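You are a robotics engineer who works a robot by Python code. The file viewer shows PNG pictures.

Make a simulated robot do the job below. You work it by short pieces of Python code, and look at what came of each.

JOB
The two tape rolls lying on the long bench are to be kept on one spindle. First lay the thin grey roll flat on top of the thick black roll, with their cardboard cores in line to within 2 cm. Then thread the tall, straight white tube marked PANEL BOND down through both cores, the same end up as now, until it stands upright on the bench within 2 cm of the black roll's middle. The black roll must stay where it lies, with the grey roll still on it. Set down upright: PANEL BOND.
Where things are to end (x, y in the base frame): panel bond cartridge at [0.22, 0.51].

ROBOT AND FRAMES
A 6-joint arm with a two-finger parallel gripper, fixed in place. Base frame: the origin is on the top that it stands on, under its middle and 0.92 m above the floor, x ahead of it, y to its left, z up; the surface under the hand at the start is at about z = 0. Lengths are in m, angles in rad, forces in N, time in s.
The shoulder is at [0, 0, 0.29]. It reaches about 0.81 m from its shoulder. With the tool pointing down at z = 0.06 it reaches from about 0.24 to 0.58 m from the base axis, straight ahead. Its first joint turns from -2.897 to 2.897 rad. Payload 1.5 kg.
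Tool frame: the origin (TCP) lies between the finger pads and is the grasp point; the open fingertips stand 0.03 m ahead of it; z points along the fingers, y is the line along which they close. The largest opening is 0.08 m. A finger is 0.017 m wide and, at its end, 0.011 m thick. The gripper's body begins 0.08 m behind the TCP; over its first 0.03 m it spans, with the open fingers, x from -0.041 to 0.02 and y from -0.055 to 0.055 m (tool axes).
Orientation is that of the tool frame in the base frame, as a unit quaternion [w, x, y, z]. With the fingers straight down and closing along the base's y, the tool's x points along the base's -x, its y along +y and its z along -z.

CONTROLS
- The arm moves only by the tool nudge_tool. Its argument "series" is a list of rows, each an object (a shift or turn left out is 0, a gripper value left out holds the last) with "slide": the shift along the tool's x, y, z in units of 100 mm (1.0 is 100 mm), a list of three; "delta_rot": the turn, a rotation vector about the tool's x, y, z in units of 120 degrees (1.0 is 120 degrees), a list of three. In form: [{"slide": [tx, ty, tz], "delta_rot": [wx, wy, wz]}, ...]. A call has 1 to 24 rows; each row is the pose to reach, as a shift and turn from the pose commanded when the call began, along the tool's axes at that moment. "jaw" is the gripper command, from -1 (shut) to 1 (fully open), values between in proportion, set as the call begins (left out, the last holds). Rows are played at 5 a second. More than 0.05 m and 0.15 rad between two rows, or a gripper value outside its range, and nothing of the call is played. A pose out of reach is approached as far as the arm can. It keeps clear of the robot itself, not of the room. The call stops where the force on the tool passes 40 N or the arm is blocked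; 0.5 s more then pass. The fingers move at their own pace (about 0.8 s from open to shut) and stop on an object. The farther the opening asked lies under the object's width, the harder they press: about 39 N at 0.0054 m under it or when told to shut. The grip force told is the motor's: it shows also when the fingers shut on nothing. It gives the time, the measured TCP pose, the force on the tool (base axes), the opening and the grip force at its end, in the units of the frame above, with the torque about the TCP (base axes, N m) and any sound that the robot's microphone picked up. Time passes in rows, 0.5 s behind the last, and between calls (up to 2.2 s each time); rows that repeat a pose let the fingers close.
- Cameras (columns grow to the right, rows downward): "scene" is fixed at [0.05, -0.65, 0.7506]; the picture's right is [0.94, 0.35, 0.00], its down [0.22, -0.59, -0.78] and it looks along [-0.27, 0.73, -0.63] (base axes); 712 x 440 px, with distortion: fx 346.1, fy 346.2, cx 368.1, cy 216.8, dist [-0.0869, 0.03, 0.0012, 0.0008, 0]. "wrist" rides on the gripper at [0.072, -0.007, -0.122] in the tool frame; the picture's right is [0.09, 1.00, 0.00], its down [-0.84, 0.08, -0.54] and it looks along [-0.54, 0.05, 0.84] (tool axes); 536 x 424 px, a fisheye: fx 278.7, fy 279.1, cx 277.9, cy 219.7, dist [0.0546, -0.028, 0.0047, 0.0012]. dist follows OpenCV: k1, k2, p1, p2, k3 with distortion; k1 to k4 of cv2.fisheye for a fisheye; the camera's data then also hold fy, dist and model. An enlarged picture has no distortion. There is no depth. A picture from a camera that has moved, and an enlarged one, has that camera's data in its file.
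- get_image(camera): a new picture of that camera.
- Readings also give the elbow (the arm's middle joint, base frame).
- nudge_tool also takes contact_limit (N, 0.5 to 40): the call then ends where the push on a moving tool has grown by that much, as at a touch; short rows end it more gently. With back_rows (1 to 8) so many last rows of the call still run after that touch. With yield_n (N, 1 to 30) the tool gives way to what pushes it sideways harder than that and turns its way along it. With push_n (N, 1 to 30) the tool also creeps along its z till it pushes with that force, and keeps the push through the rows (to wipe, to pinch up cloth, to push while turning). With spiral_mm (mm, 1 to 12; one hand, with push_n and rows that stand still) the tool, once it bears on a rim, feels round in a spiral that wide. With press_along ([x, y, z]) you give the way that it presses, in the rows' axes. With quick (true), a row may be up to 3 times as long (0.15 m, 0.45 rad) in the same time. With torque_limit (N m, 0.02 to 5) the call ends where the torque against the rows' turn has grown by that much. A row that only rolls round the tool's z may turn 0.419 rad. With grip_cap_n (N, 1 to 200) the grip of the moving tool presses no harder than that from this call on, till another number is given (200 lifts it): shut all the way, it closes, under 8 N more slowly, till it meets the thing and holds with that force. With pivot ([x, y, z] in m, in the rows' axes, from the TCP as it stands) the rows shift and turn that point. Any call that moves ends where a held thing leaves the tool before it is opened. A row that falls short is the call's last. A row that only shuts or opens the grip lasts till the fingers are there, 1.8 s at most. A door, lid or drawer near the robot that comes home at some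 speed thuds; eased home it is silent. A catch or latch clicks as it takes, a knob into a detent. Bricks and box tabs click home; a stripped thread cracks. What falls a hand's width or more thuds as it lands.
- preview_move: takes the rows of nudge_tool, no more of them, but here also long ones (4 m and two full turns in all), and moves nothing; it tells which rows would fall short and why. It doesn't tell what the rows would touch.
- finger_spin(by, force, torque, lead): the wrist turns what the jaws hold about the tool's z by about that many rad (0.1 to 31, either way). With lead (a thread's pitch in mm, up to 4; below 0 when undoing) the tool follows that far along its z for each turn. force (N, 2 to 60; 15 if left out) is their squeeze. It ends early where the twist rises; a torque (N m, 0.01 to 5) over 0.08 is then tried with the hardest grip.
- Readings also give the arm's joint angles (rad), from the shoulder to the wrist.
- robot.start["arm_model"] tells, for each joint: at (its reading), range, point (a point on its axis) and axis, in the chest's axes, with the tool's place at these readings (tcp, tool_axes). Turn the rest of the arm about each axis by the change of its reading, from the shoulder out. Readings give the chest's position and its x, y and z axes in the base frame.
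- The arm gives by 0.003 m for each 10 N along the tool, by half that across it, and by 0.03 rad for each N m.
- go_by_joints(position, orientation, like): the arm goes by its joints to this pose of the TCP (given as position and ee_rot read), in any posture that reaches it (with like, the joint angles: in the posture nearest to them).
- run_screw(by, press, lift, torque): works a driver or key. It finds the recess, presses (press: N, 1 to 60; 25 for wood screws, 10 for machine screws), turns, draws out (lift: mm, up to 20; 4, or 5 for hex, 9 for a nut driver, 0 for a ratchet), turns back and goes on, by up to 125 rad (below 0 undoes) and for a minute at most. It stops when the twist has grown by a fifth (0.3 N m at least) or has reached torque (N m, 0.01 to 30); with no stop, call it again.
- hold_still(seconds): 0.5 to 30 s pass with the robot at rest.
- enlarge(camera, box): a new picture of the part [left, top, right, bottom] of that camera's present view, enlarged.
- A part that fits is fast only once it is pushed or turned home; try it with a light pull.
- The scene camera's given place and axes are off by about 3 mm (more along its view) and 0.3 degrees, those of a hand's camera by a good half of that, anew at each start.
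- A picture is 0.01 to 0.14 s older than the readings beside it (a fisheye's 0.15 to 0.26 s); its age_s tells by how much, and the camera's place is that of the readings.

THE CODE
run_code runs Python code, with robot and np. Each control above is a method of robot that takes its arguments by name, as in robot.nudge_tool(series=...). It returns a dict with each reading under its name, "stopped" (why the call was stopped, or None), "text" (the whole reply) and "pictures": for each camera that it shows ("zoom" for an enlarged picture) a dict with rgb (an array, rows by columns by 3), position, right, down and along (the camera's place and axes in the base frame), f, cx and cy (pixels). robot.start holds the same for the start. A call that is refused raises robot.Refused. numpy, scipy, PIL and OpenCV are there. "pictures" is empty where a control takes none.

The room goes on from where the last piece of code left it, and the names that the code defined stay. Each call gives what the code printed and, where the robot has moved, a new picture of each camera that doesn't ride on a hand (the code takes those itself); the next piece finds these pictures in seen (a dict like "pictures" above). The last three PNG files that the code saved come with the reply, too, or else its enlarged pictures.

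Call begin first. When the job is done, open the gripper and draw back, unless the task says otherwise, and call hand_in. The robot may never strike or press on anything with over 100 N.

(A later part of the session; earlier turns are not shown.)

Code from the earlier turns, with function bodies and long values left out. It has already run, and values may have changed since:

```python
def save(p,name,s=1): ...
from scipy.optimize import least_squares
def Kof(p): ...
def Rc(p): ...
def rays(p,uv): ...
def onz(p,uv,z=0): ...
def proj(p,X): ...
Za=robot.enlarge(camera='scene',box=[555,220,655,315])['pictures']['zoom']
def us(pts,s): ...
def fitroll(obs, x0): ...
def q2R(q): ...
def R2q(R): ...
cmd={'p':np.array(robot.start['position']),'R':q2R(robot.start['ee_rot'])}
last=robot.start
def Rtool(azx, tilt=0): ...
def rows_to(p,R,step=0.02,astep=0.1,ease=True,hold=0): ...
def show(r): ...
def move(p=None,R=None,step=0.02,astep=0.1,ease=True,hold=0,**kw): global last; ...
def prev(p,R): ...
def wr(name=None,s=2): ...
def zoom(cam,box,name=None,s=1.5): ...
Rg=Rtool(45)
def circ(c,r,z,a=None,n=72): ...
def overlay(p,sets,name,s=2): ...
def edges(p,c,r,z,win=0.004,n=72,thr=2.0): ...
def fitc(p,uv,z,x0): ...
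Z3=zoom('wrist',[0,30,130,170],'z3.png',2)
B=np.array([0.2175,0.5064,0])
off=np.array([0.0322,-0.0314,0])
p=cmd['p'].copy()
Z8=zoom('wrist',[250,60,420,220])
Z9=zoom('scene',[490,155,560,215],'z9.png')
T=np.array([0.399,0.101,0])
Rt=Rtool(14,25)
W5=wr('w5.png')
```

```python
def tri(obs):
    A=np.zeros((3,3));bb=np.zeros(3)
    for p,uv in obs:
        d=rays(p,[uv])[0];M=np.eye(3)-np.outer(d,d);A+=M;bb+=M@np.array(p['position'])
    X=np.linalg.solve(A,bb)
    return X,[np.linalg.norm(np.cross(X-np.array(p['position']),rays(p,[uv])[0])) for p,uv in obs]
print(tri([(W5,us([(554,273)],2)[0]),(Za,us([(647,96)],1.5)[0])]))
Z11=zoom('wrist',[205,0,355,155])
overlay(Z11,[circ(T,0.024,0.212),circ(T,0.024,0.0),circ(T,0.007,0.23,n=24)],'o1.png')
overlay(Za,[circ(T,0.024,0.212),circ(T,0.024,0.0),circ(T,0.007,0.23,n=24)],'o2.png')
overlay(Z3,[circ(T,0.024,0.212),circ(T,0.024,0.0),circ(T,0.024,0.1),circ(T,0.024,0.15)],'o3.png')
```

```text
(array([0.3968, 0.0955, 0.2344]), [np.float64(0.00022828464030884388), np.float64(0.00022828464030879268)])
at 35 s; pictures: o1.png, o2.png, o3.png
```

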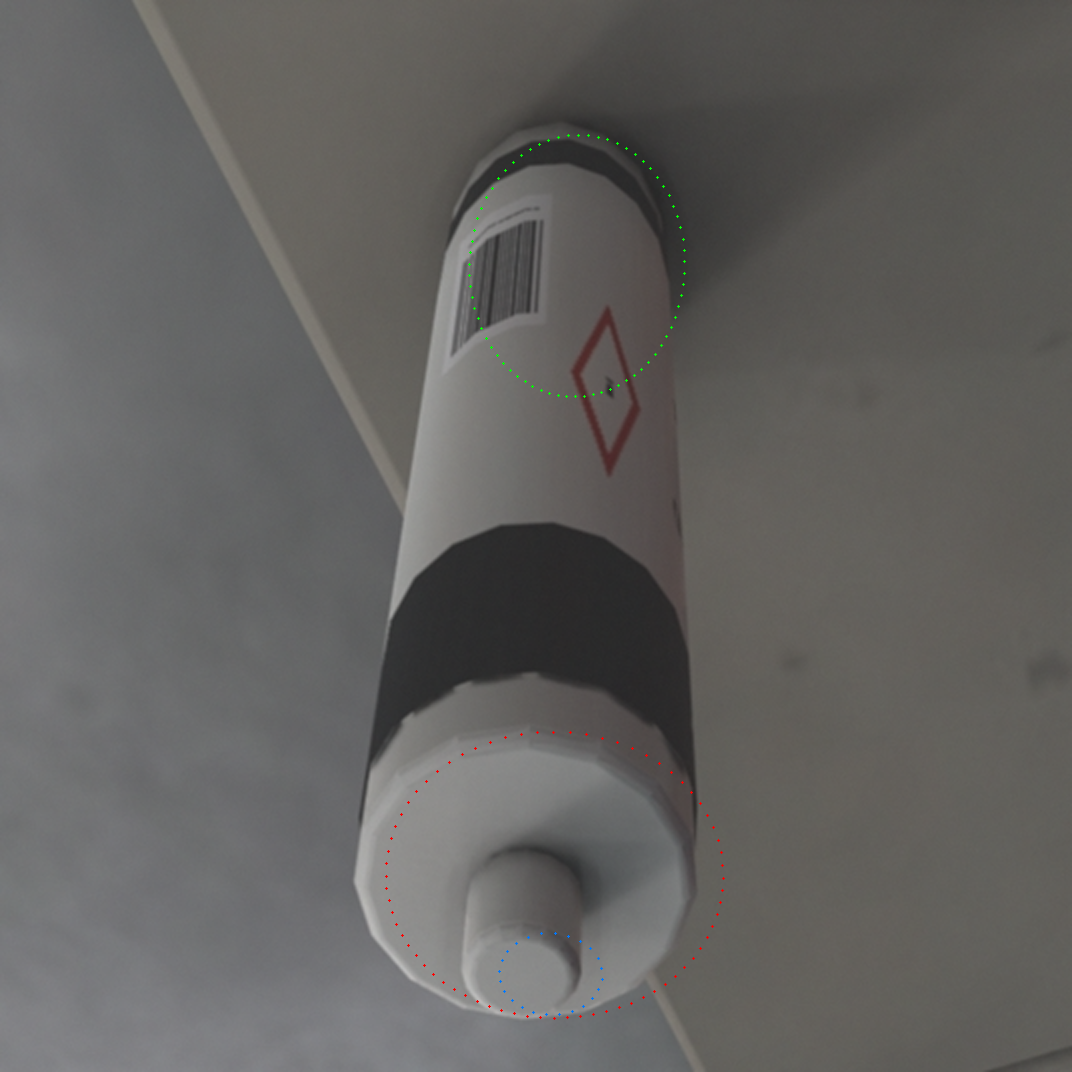

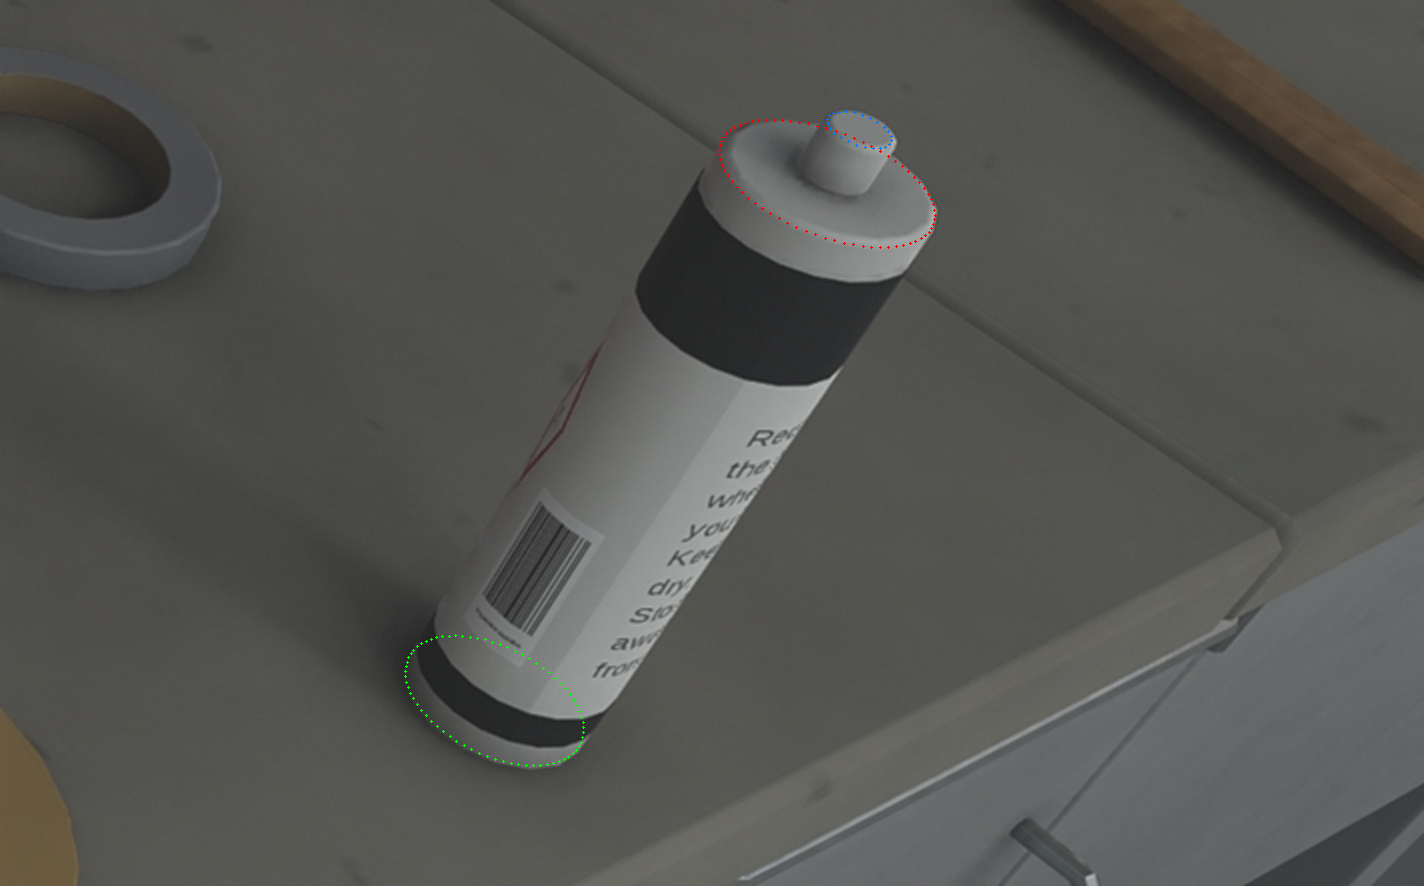

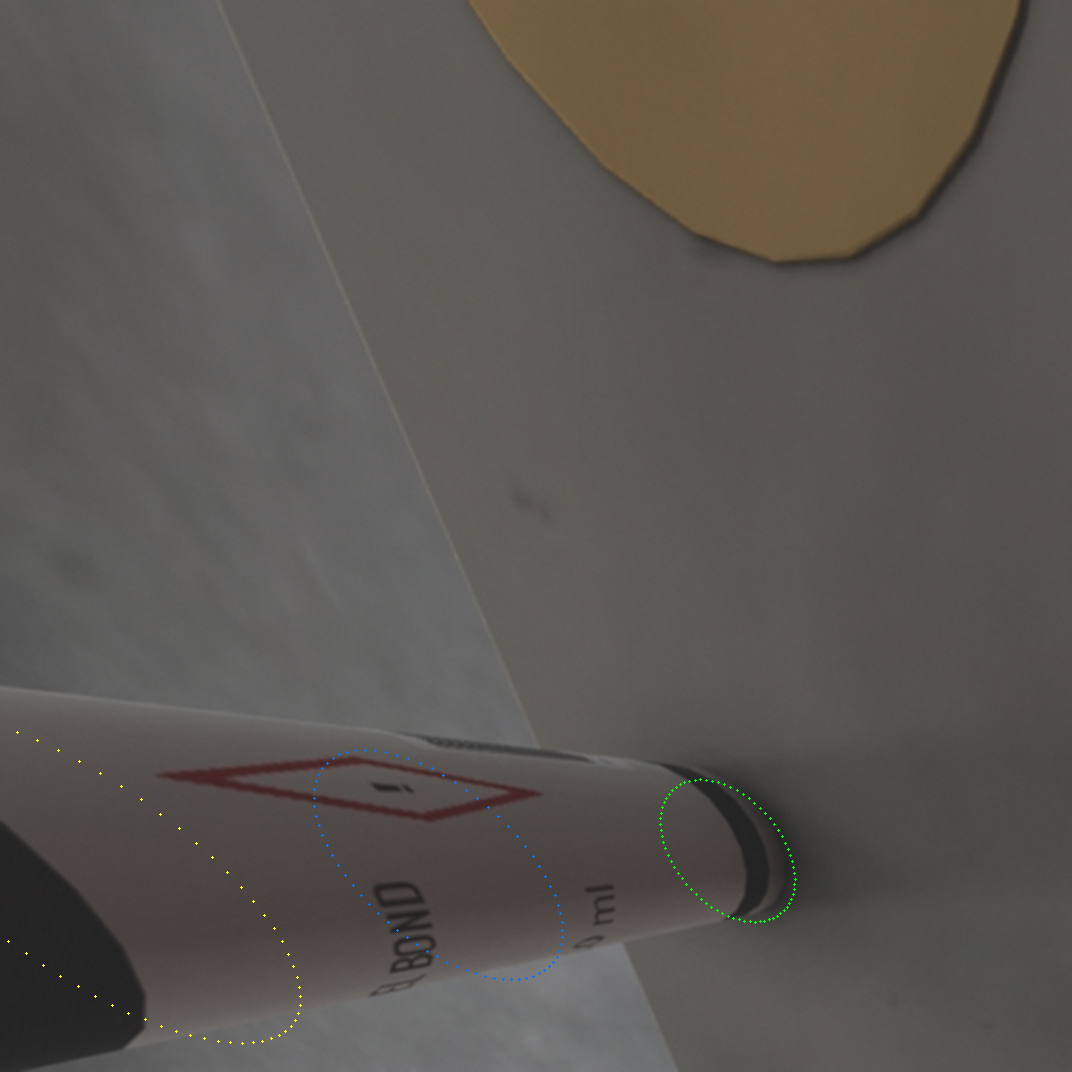

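```python
def fitcyl(obs,x0):
    def res(x):
        o=[]
        for p,uv in obs:
            d=rays(p,uv)[:,:2]; d/=np.linalg.norm(d,axis=1)[:,None]
            v=x[:2]-np.array(p['position'])[:2]
            o+=list(np.abs(d[:,0]*v[1]-d[:,1]*v[0])-x[2])
        return np.array(o)
    s=least_squares(res,x0);return s.x,s.fun
x,f=fitcyl([(Z11,us([(445,258),(420,420),(395,600),(362,800),(663,240),(675,400),(686,600),(697,810)],2)),(Z3,us([(0,686),(300,720),(650,762),(125,1048),(400,990),(720,920)],2))],[0.398,0.097,0.024])
print(x,f)
T=np.array([x[0],x[1],0])
zg=0.175
zt_=Rt.as_matrix()[:,2]
move(T+[0,0,zg]-zt_*0.085,Rt,step=0.012,hold=2)
W6=wr('w6.png')
Z12=zoom('wrist',[190,0,370,200])
overlay(Z12,[circ(T,x[2],0.215),circ(T,x[2],0.0),circ(T,0.007,0.234,n=24)],'o1.png')
```

```text
[0.3989 0.0966 0.0244] [ 0.0003  0.0001 -0.0005 -0.0003 -0.001  -0.      0.0002  0.0003  0.0002  0.0003 -0.0001  0.0001  0.0003  0.    ]
t 36.5 pos [0.3653, 0.0873, 0.2526] cmd [0.364  0.0879 0.252 ] dR [0.0032 0.     0.0007] F [-0.4, 0.5, 0.1] T [-0.02, 0.0, 0.02] w 0.0799 gf 0.1 stopped None
   q [-0.23, 0.009, 0.0, 2.164, -0.141, 0.618, -0.183] elbow [0.0341, 0.0076, 0.5869]
   > mean force: [-0.23, 0.27, 0.08]
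   > joints allow a turn about the tool's z of: [3.142, -2.793]
at 37 s; pictures: scene, w6.png, o1.png
```

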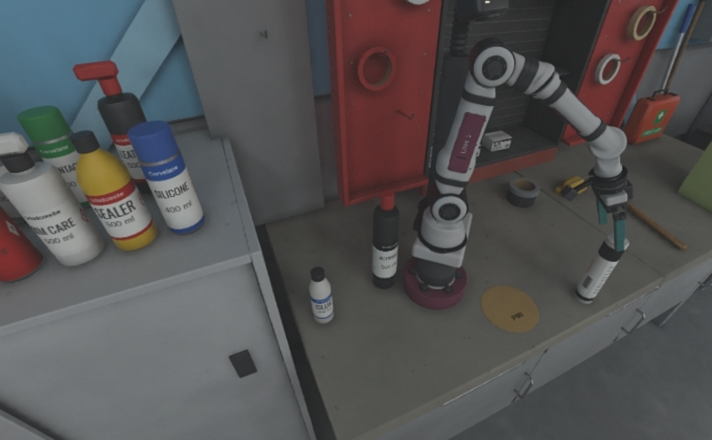

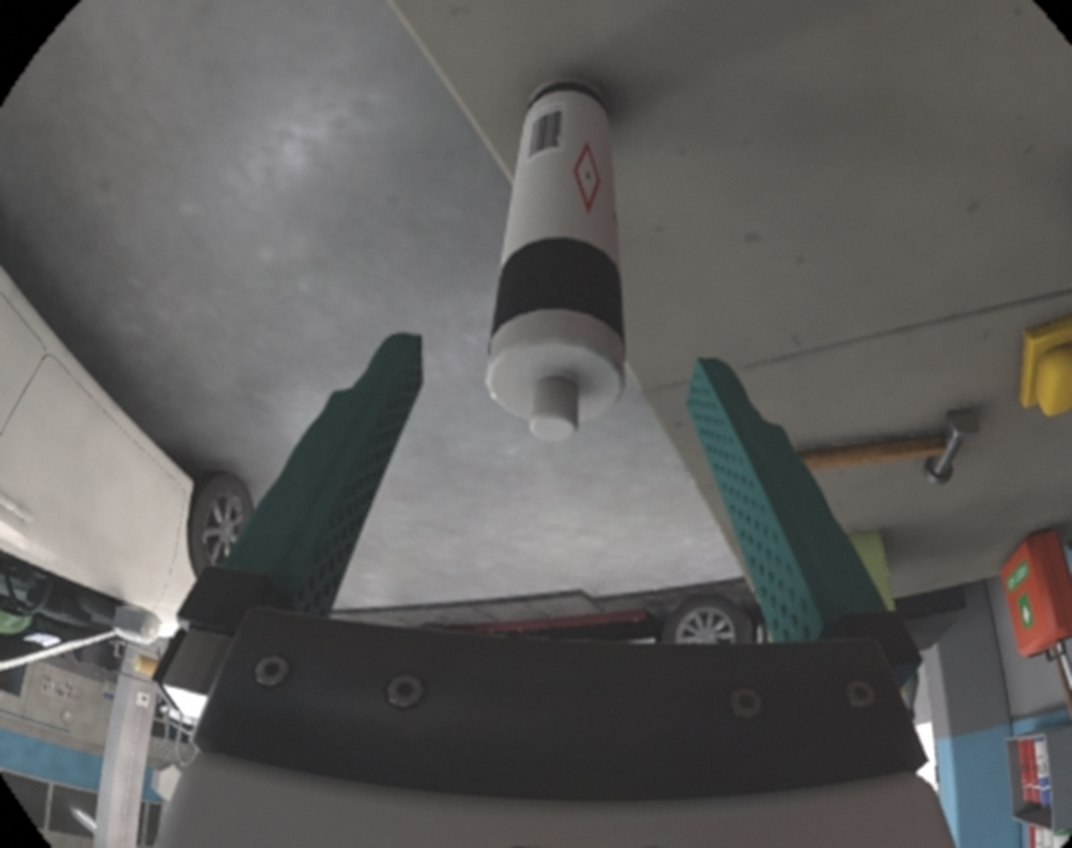

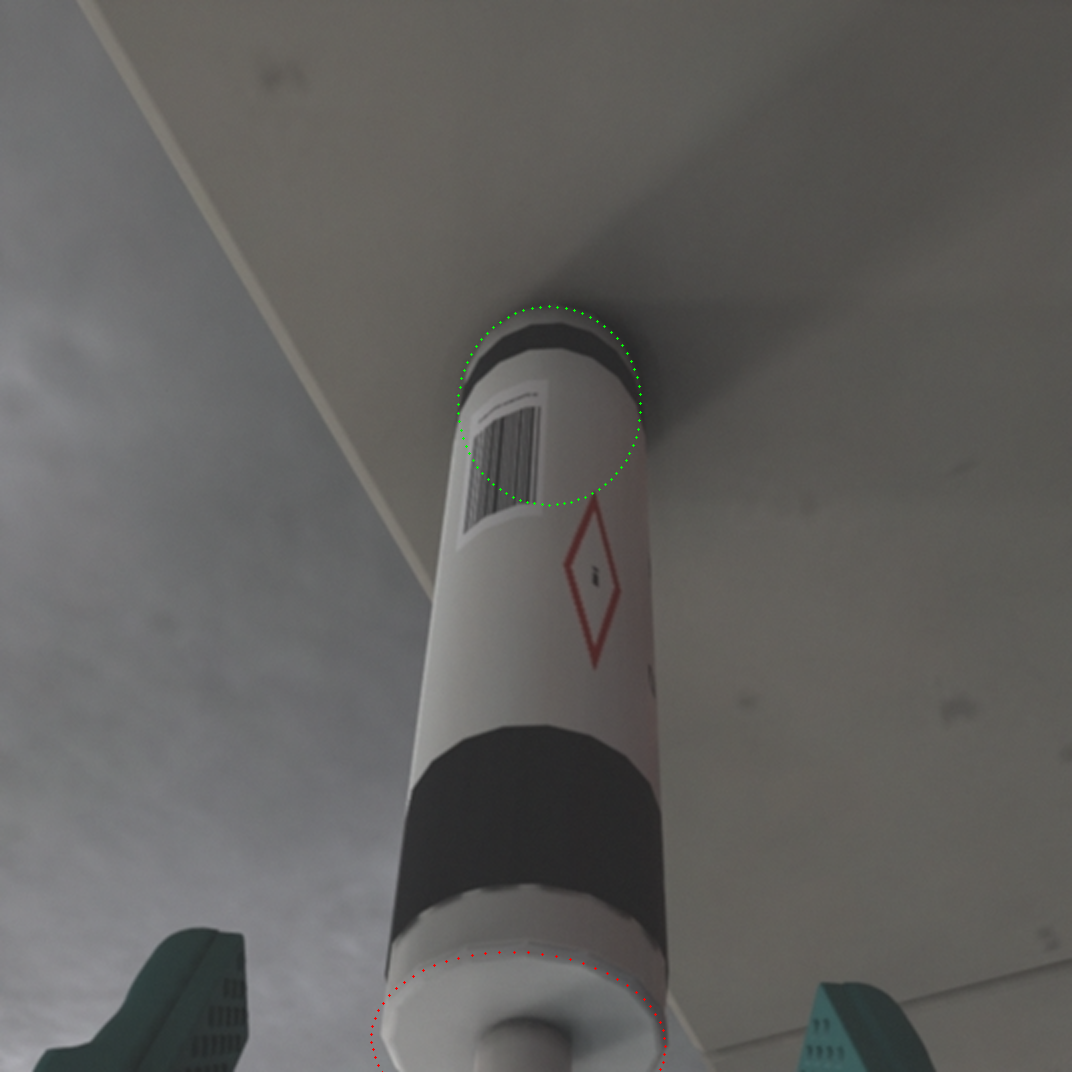

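```python
T=np.array([0.3985,0.0972,0])
move(T+[0,0,zg],Rt,step=0.008,hold=2,contact_limit=3)
W7=wr('w7.png')
Z13=zoom('scene',[555,190,685,315],'z13.png')
```

```text
t 41.1 pos [0.3991, 0.0962, 0.175] cmd [0.3985 0.0972 0.175 ] dR [0.0023 0.0039 0.0028] F [-0.2, 0.4, 0.8] T [0.03, 0.01, 0.02] w 0.0799 gf 0.2 stopped None
   q [-0.232, 0.278, 0.0, 2.15, -0.052, 0.323, -0.119] elbow [0.108, 0.0284, 0.5732]
   > mean force: [0.11, 0.31, 0.12]
   > joints allow a turn about the tool's z of: [3.142, -2.967]
at 41 s; pictures: scene, w7.png, z13.png
```

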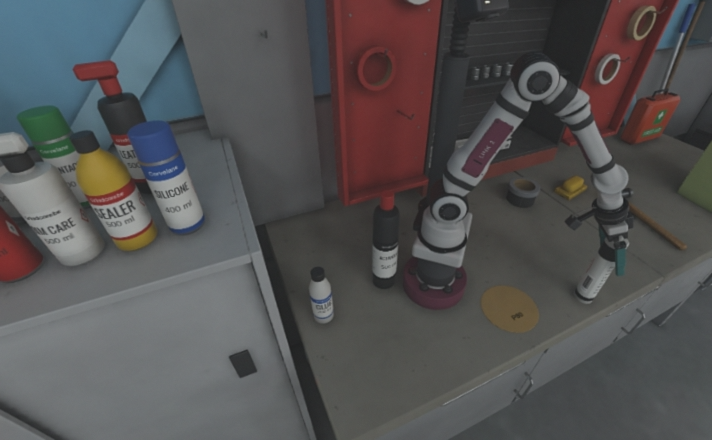

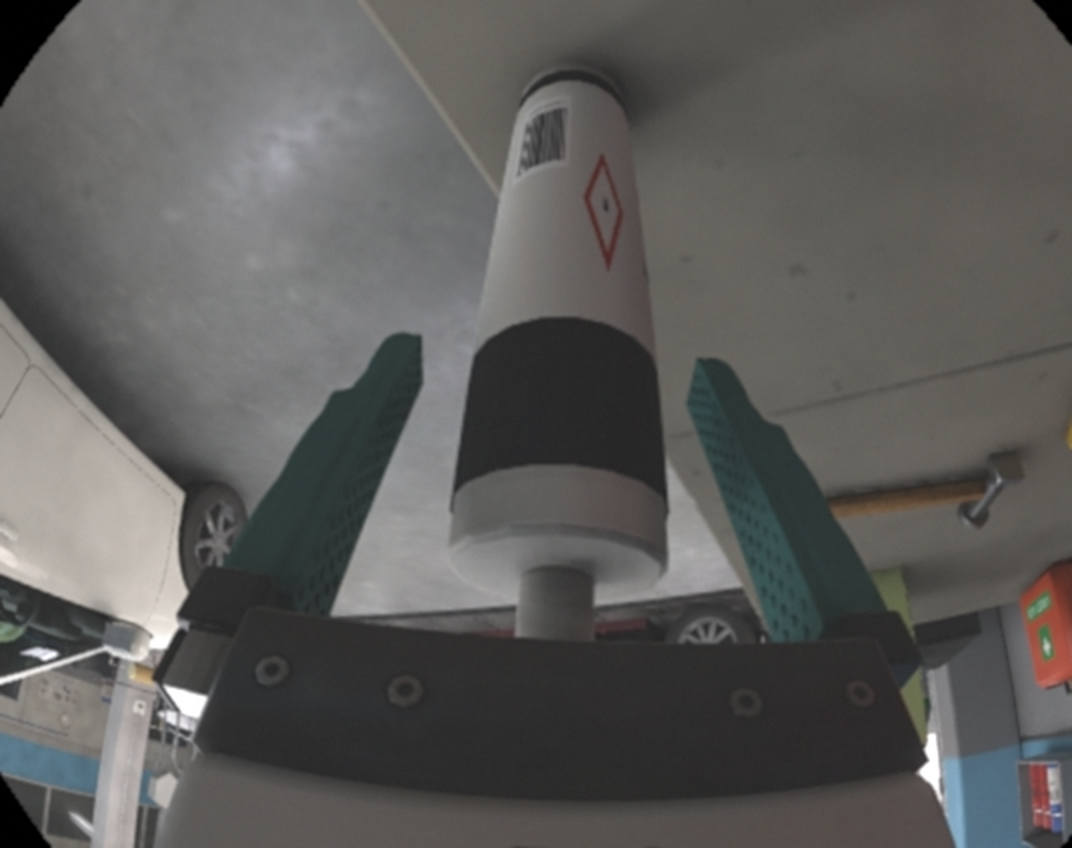

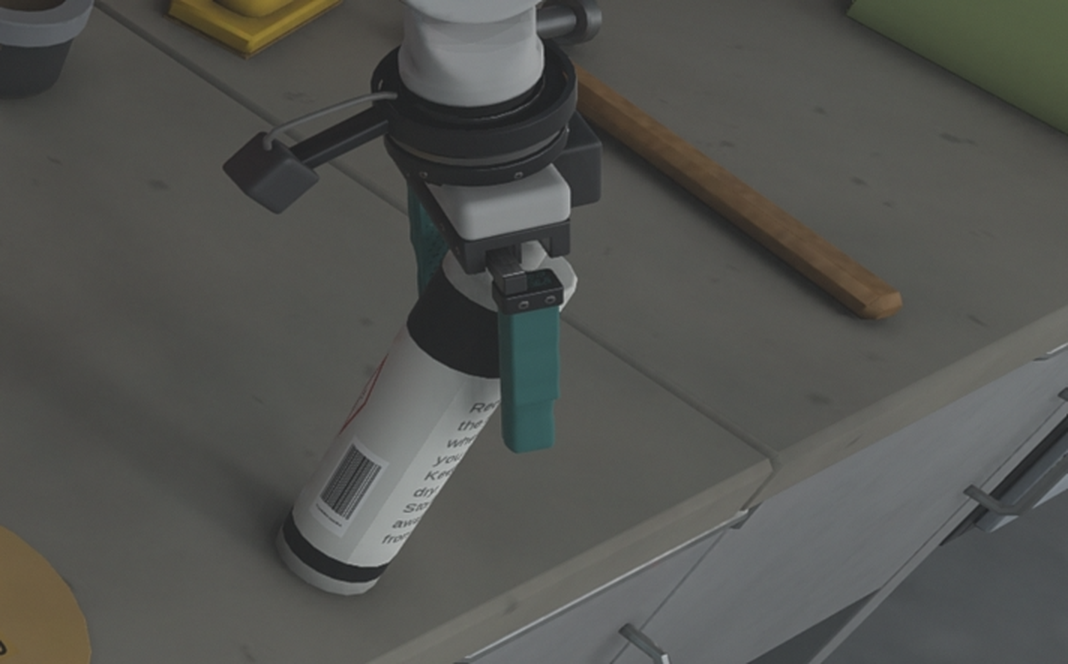

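```python
x,f=fitcyl([(W7,us([(500,200),(483,300),(460,450),(637,200),(650,300),(665,450)],2)),(Z3,us([(0,686),(300,720),(650,762),(125,1048),(400,990),(720,920)],2))],[0.398,0.097,0.024])
print(x,f, q2R(last['ee_rot']).inv().apply(np.array([x[0],x[1],0.175])-last['position']))
move(cmd['p']+Rt.apply([0,0.0013,0]),Rt,hold=2)
move(hold=4,jaw=0.4)
move(hold=7,jaw=-1,grip_cap_n=35)
rg2=robot.hold_still(seconds=0.6); show(rg2)
W8=wr()
p=cmd['p'].copy()
move(p+[0,0,0.025],Rt,step=0.005,hold=3)
W9=wr('w9.png')
Z14=zoom('scene',[555,190,685,315],'z14.png')
```

```text
[0.3982 0.0971 0.0244] [ 0.0004 -0.0001 -0.0003 -0.0004  0.      0.0003  0.0001  0.0002 -0.0002 -0.      0.0002 -0.0001] [ 0.0006  0.0011 -0.0003]
t 41.7 pos [0.4011, 0.0977, 0.175] cmd [0.3982 0.0985 0.175 ] dR [0.0032 0.     0.0007] F [0.3, 0.0, -0.3] T [0.0, 0.02, 0.0] w 0.0799 gf 0.0 stopped None
   q [-0.237, 0.278, 0.0, 2.152, -0.061, 0.321, -0.106] elbow [0.108, 0.0284, 0.5732]
   > mean force: [-0.09, 0.55, -0.05]
   > joints allow a turn about the tool's z of: [3.142, -2.967]
t 43.3 pos [0.401, 0.0977, 0.175] cmd [0.3982 0.0985 0.175 ] dR [0.0029 0.002  0.0008] F [-0.7, 0.0, 0.0] T [0.0, 0.0, -0.02] w 0.0559 gf 0.1 stopped None
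   q [-0.237, 0.278, 0.0, 2.152, -0.059, 0.321, -0.106] elbow [0.108, 0.0284, 0.5732]
   > mean force: [-0.11, 0.12, 0.03]
   > joints allow a turn about the tool's z of: [3.142, -2.967]
t 45.5 pos [0.4011, 0.0974, 0.1749] cmd [0.3982 0.0985 0.175 ] dR [ 0.0012 -0.0002  0.0003] F [0.4, -1.1, 0.1] T [-0.02, 0.0, 0.02] w 0.0474 gf 33.6 stopped None
   q [-0.237, 0.278, 0.0, 2.152, -0.065, 0.321, -0.103] elbow [0.108, 0.0284, 0.5732]
   > mean force: [0.11, -0.57, 0.16]
   > joints allow a turn about the tool's z of: [3.142, -2.967]
t 46.1 pos [0.4011, 0.0974, 0.1749] cmd [0.3982 0.0985 0.175 ] dR [ 0.0012 -0.0002  0.0003] F [-0.2, -0.3, 0.2] T [-0.05, -0.03, 0.01] w 0.0474 gf 33.7 stopped None
   q [-0.237, 0.278, 0.0, 2.152, -0.065, 0.321, -0.103] elbow [0.108, 0.0284, 0.5732]
   > mean force: [0.02, -0.79, 0.06]
t 48.4 pos [0.3996, 0.0979, 0.2002] cmd [0.3982 0.0985 0.2   ] dR [ 0.0012 -0.0002  0.0003] F [0.1, 0.3, -4.0] T [0.01, -0.02, 0.0] w 0.0474 gf 34.1 stopped None
   q [-0.239, 0.218, 0.0, 2.119, -0.094, 0.426, -0.126] elbow [0.0968, 0.0238, 0.5762]
   > mean force: [-0.27, -0.31, -4.52]
   > joints allow a turn about the tool's z of: [3.142, -2.793]
at 48 s; pictures: scene, w9.png, z14.png
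```

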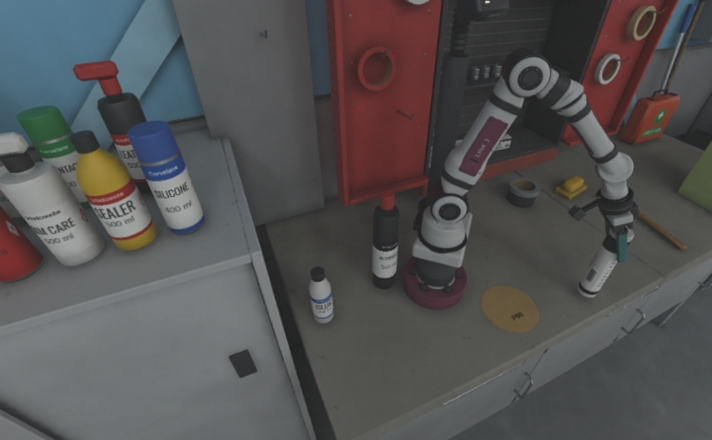

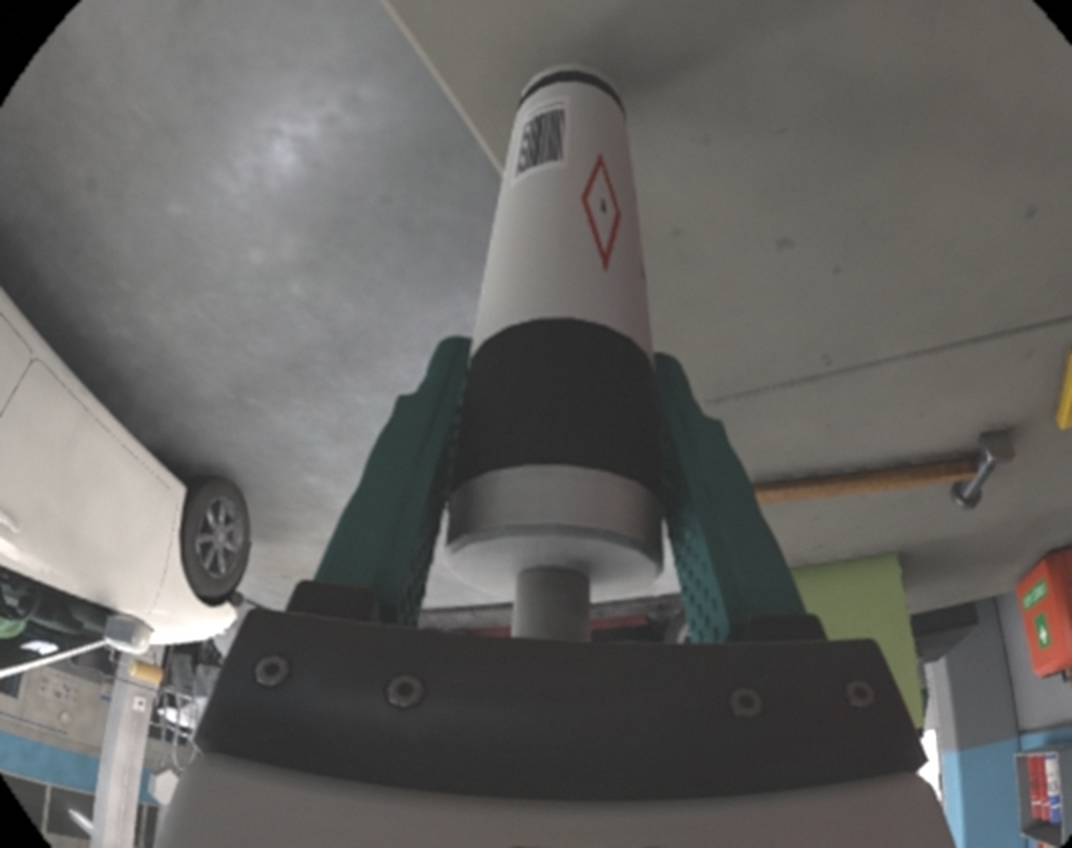

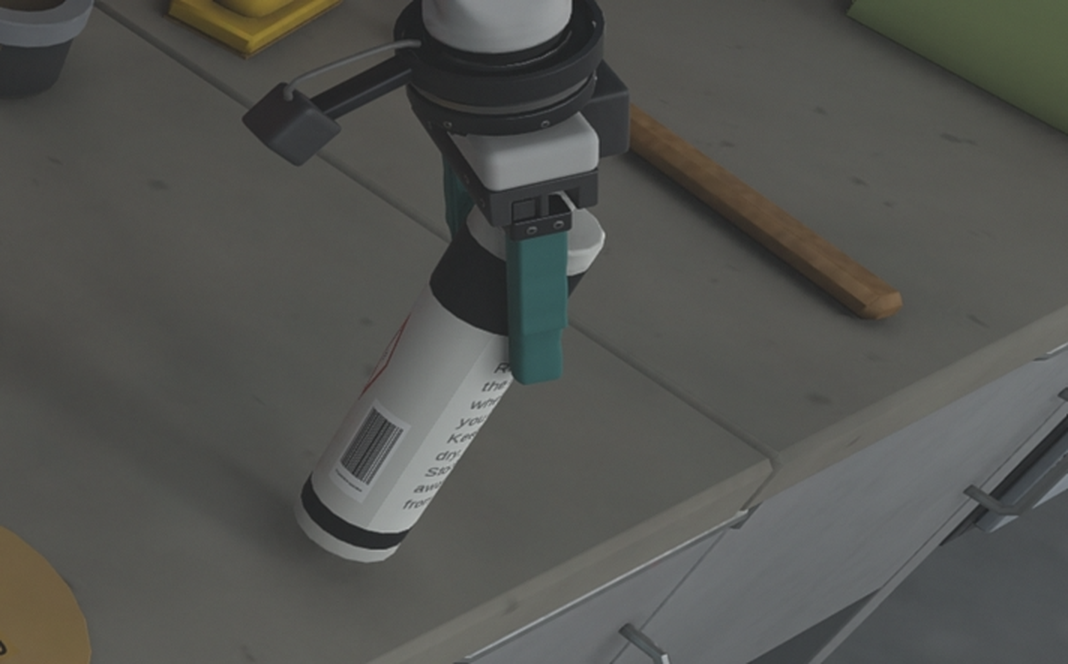

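```python
move([0.392,0.105,0.272],Rt,step=0.012)
Rm=Rtool(55,25)
prev([0.29,0.39,0.272],Rm)
move([0.29,0.39,0.272],Rm,step=0.02,hold=2)
W10=wr('w10.png')
Z15=zoom('scene',[440,30,660,240],'z15.png',2)
prev([B[0],B[1],0.272],Rtool(70,25))
```

```text
t 50.7 pos [0.3942, 0.1054, 0.2727] cmd [0.392 0.105 0.272] dR [0.0032 0.     0.0007] F [-0.5, 0.1, -4.5] T [-0.04, 0.0, -0.02] w 0.0474 gf 33.8 stopped None
   q [-0.265, 0.08, 0.0, 2.002, -0.199, 0.726, -0.159] elbow [0.0518, 0.0149, 0.5862]
   > joints allow a turn about the tool's z of: [3.142, -2.793]
every row is in reach
t 55.6 pos [0.2914, 0.3898, 0.2714] cmd [0.29  0.39  0.272] dR [-0.001   0.0011  0.0032] F [-0.6, -0.3, -4.4] T [0.03, -0.03, 0.0] w 0.0474 gf 33.6 stopped None
   q [-0.922, 0.326, 0.0, 1.672, -0.187, 0.82, -0.272] elbow [0.0754, 0.098, 0.5639]
   > mean force: [-0.13, -0.19, -4.25]
   > joints allow a turn about the tool's z of: [3.142, -2.618]
every row is in reach
at 56 s; pictures: scene, w10.png, z15.png
```

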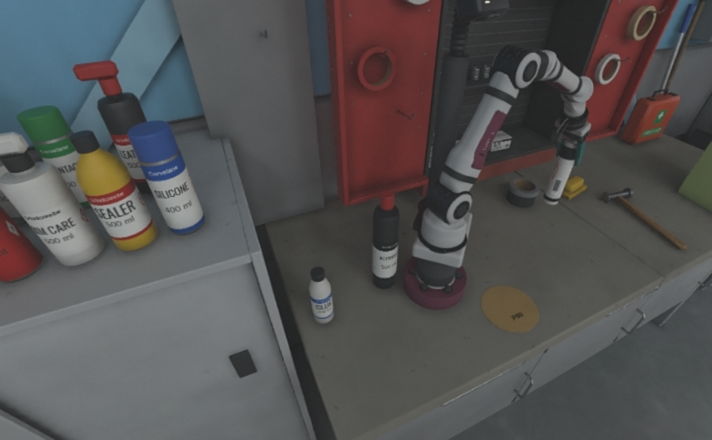

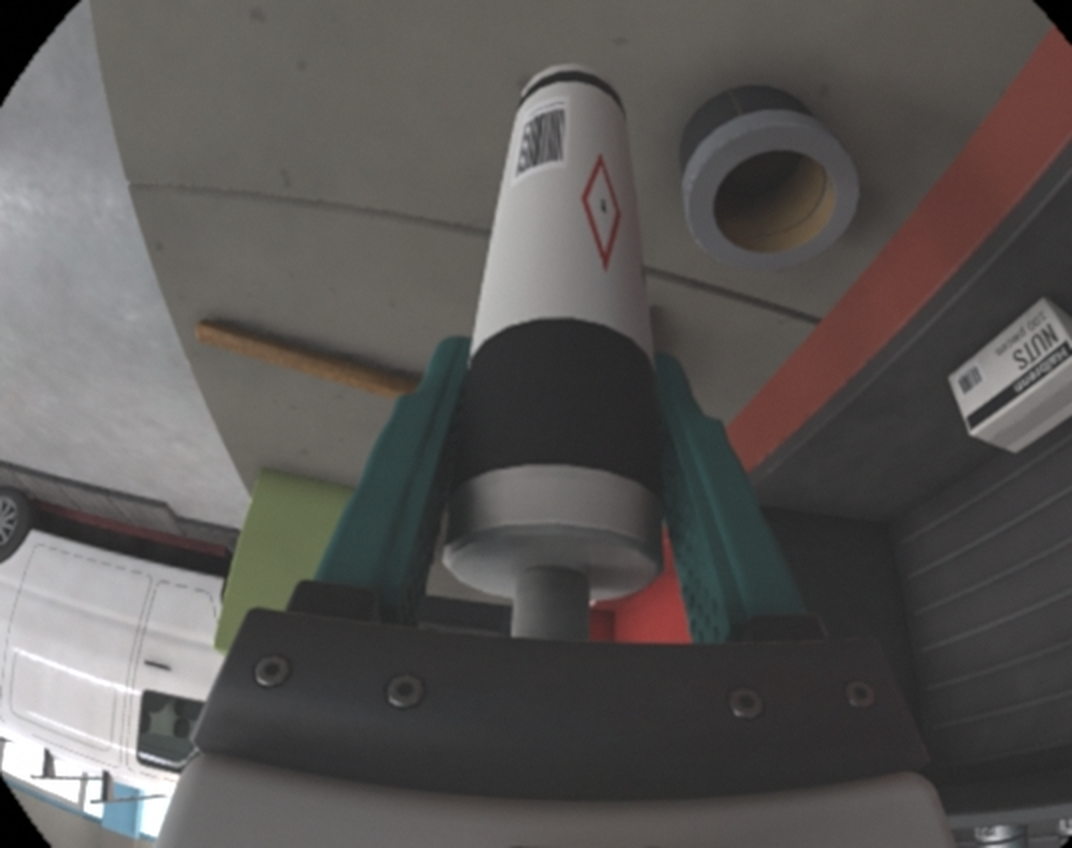

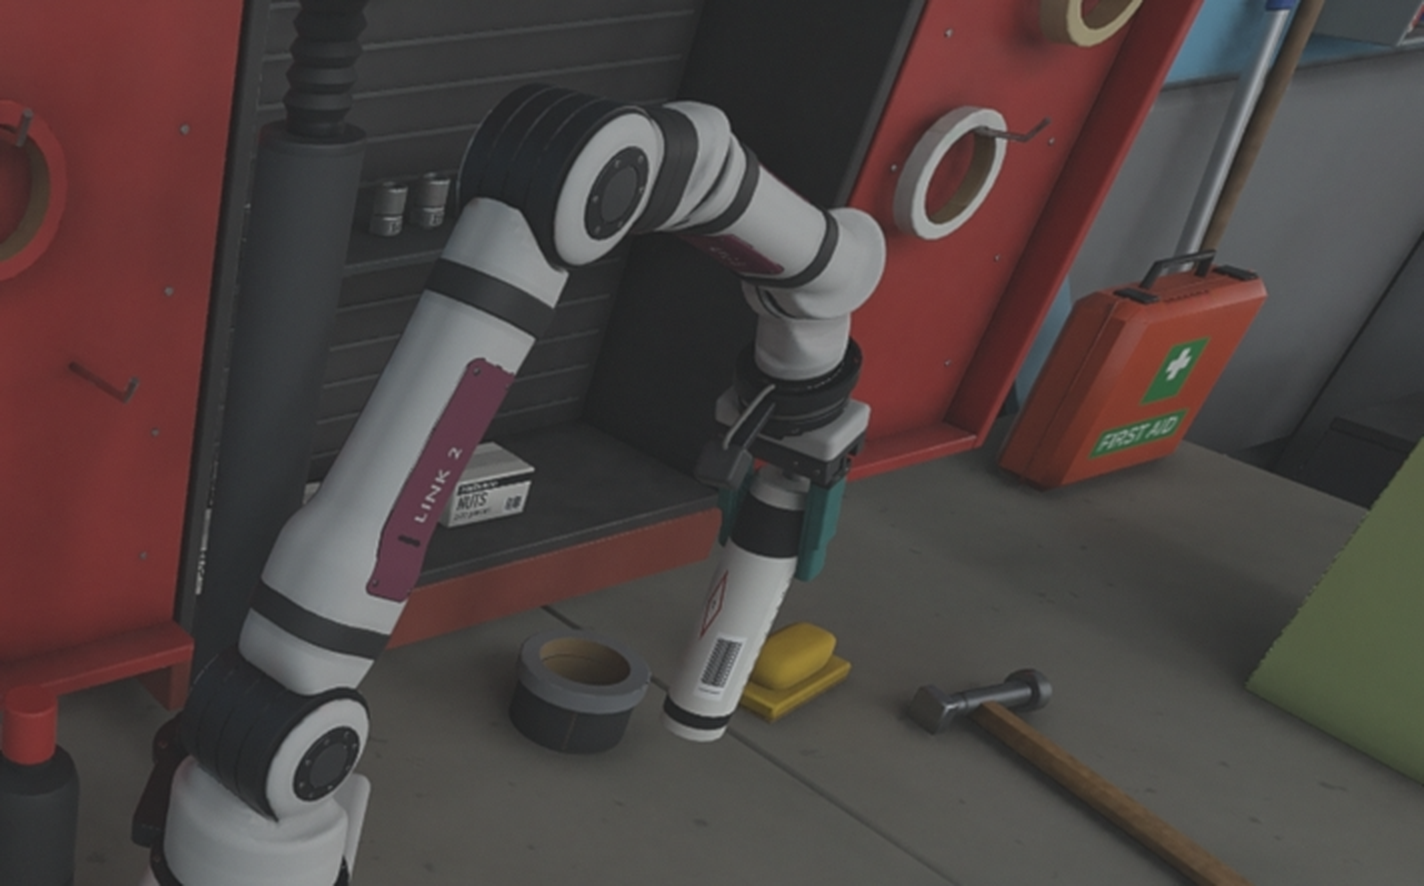

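```python
B=np.array([0.217,0.507,0])
Re=Rtool(70,25)
move([B[0],B[1]+0.0005,0.272],Re,step=0.012,hold=2)
W11=wr('w11.png')
Z16=zoom('wrist',[205,0,365,150])
zb=last['position'][2]-0.175
print('grey',fitc(Z16,edges(Z16,B,0.054,0.067),0.067,[B[0],B[1],0.054]))
overlay(Z16,[circ(B,0.038,0.067),circ(B,0.054,0.067),circ(B,0.0244,zb)],'o1.png')
Z17=zoom('scene',[480,110,580,215])
overlay(Z17,[circ(B,0.038,0.067),circ(B,0.054,0.067),circ(B,0.0244,zb)],'o2.png')
```

```text
t 60.1 pos [0.2187, 0.5071, 0.2728] cmd [0.217  0.5075 0.272 ] dR [ 0.0036 -0.0014 -0.002 ] F [-0.6, -0.5, -4.7] T [0.01, 0.0, -0.01] w 0.0474 gf 33.4 stopped None
   q [-1.154, 0.545, 0.0, 1.33, -0.218, 0.969, -0.342] elbow [0.0734, 0.1659, 0.5301]
   > mean force: [-0.11, -0.04, -4.4]
   > joints allow a turn about the tool's z of: [3.316, -2.618]
grey (array([0.217 , 0.5073, 0.0542]), np.float64(0.00027696778322948423), 56)
at 60 s; pictures: scene, w11.png, o1.png, o2.png
```

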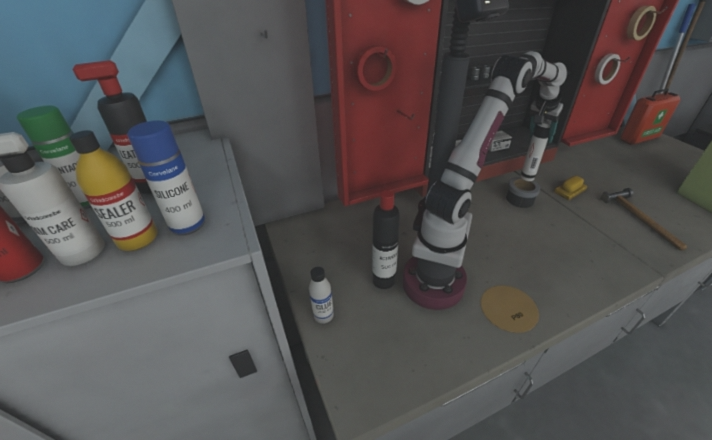

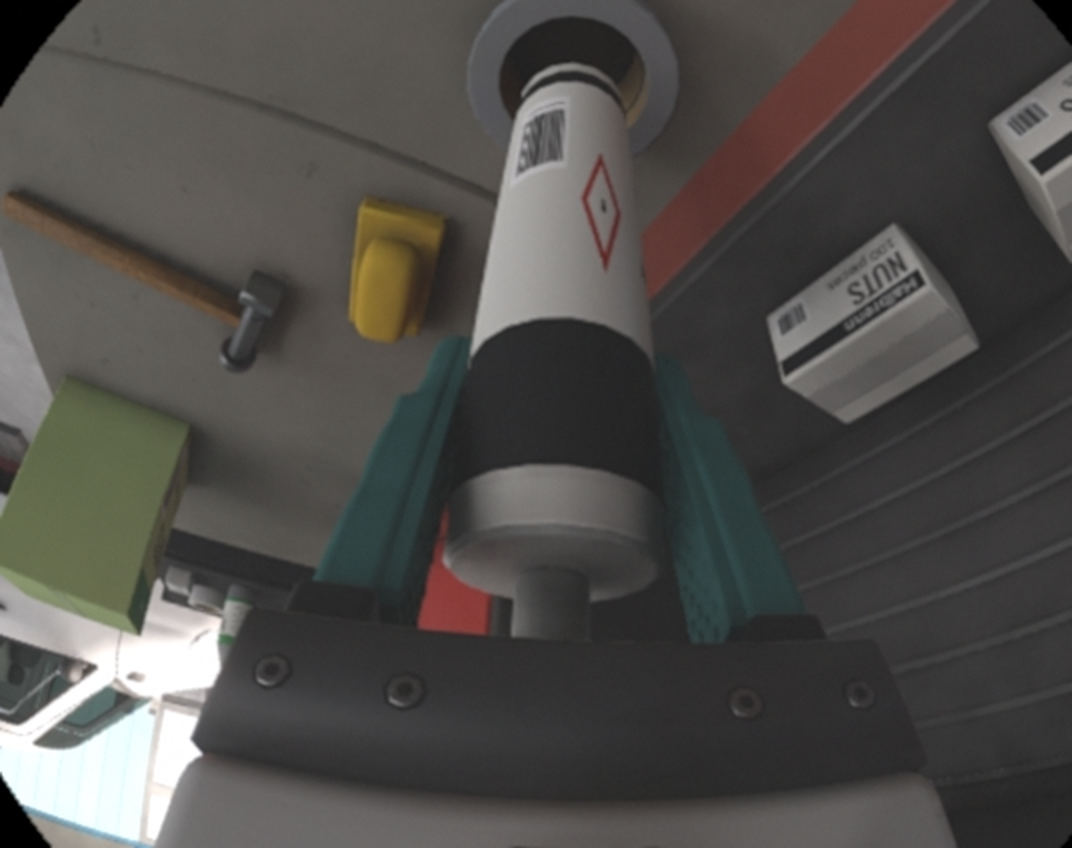

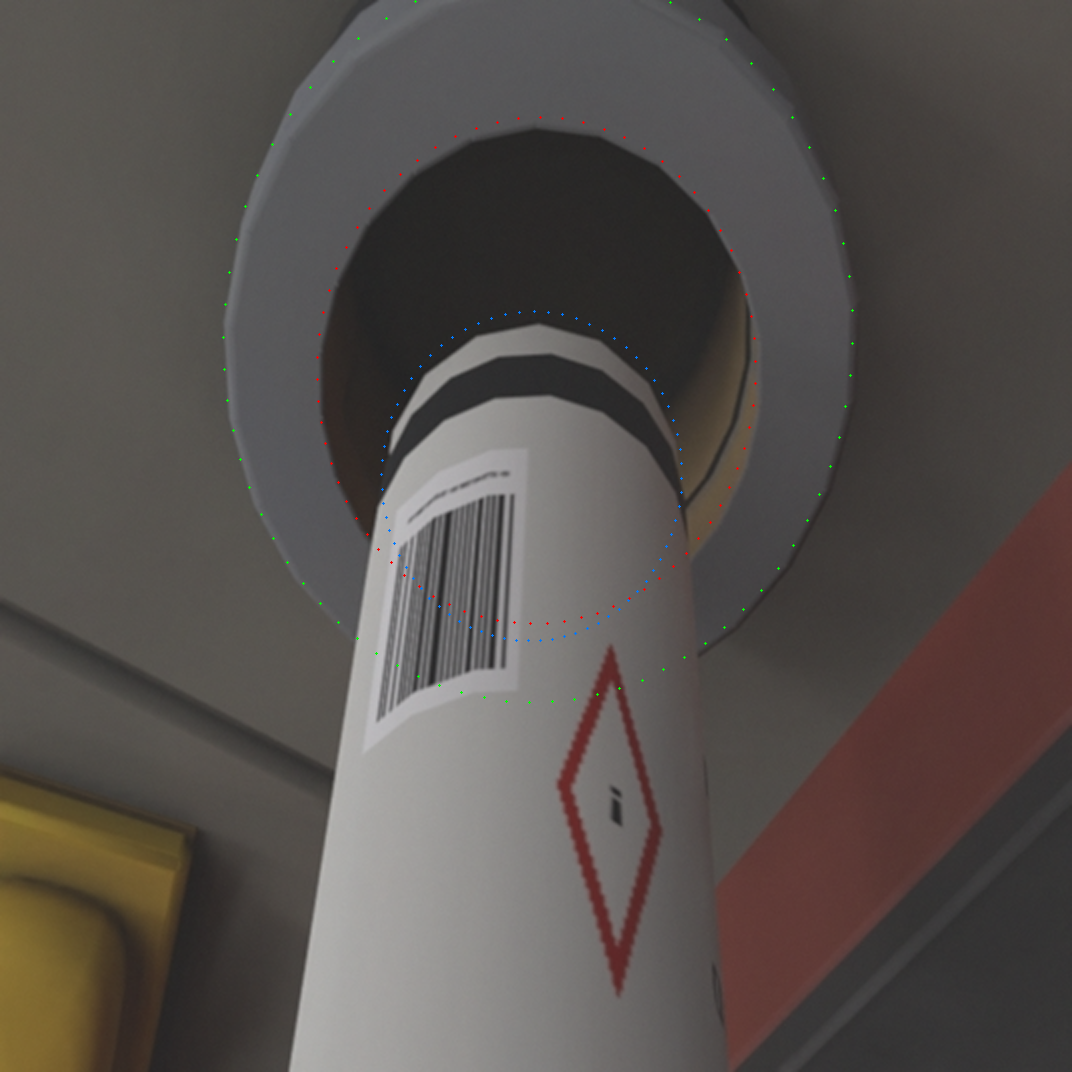

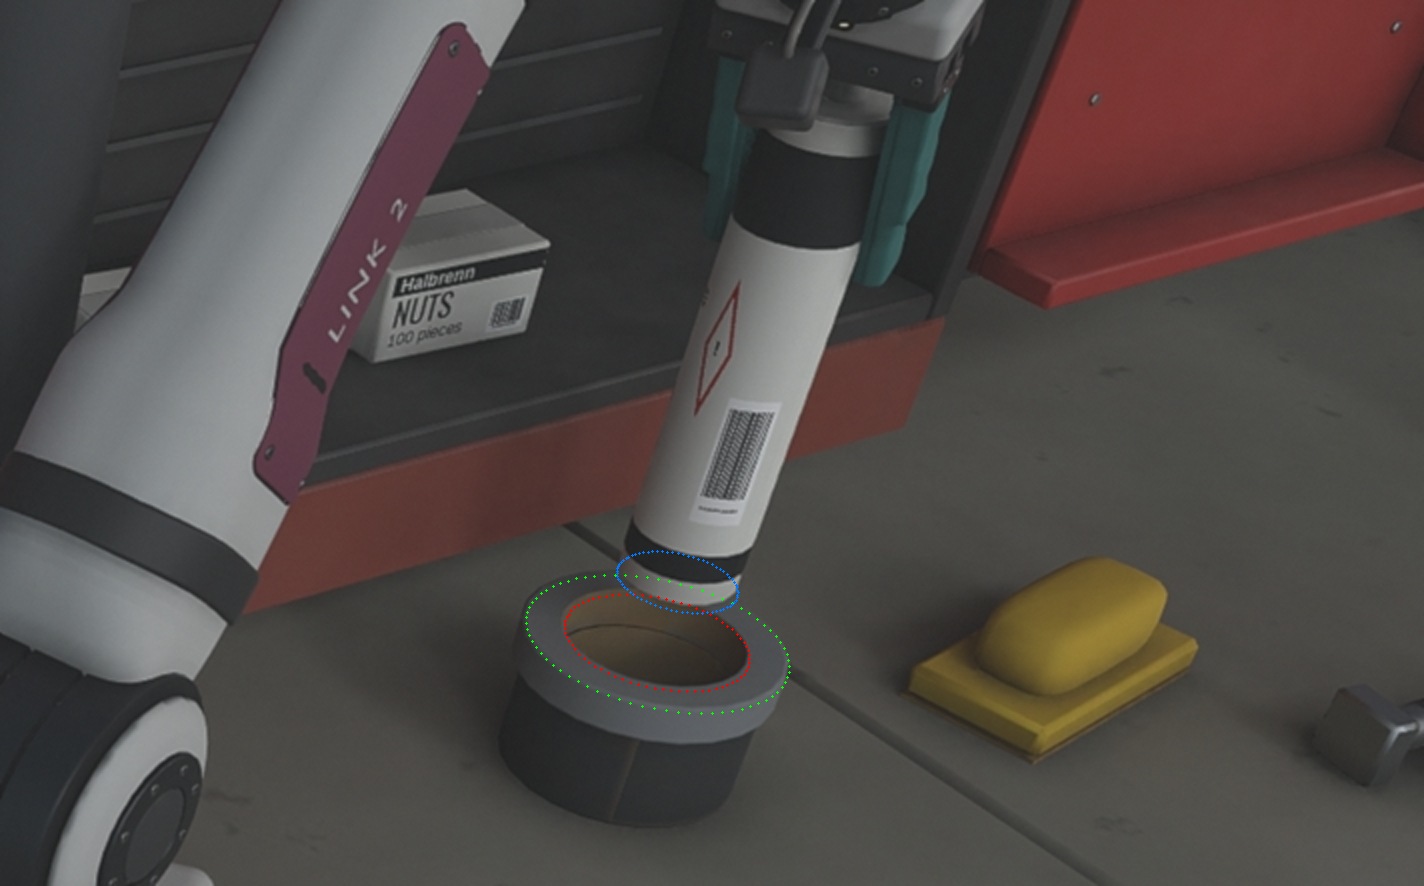

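```python
move([B[0],B[1]+0.0005,0.186],Re,step=0.006,hold=2,contact_limit=3)
W12=wr('w12.png')
Z18=zoom('scene',[480,120,580,215],'z18.png',2)
```

```text
t 65.3 pos [0.2177, 0.5066, 0.1868] cmd [0.217  0.5075 0.186 ] dR [ 0.0024  0.0002 -0.0017] F [-0.5, -0.4, -4.3] T [0.01, -0.02, 0.02] w 0.0474 gf 33.1 stopped None
   q [-1.154, 0.641, 0.0, 1.487, -0.12, 0.668, -0.276] elbow [0.082, 0.187, 0.5111]
   > mean force: [-0.03, -0.2, -4.36]
   > joints allow a turn about the tool's z of: [3.316, -2.618]
at 65 s; pictures: scene, w12.png, z18.png
```

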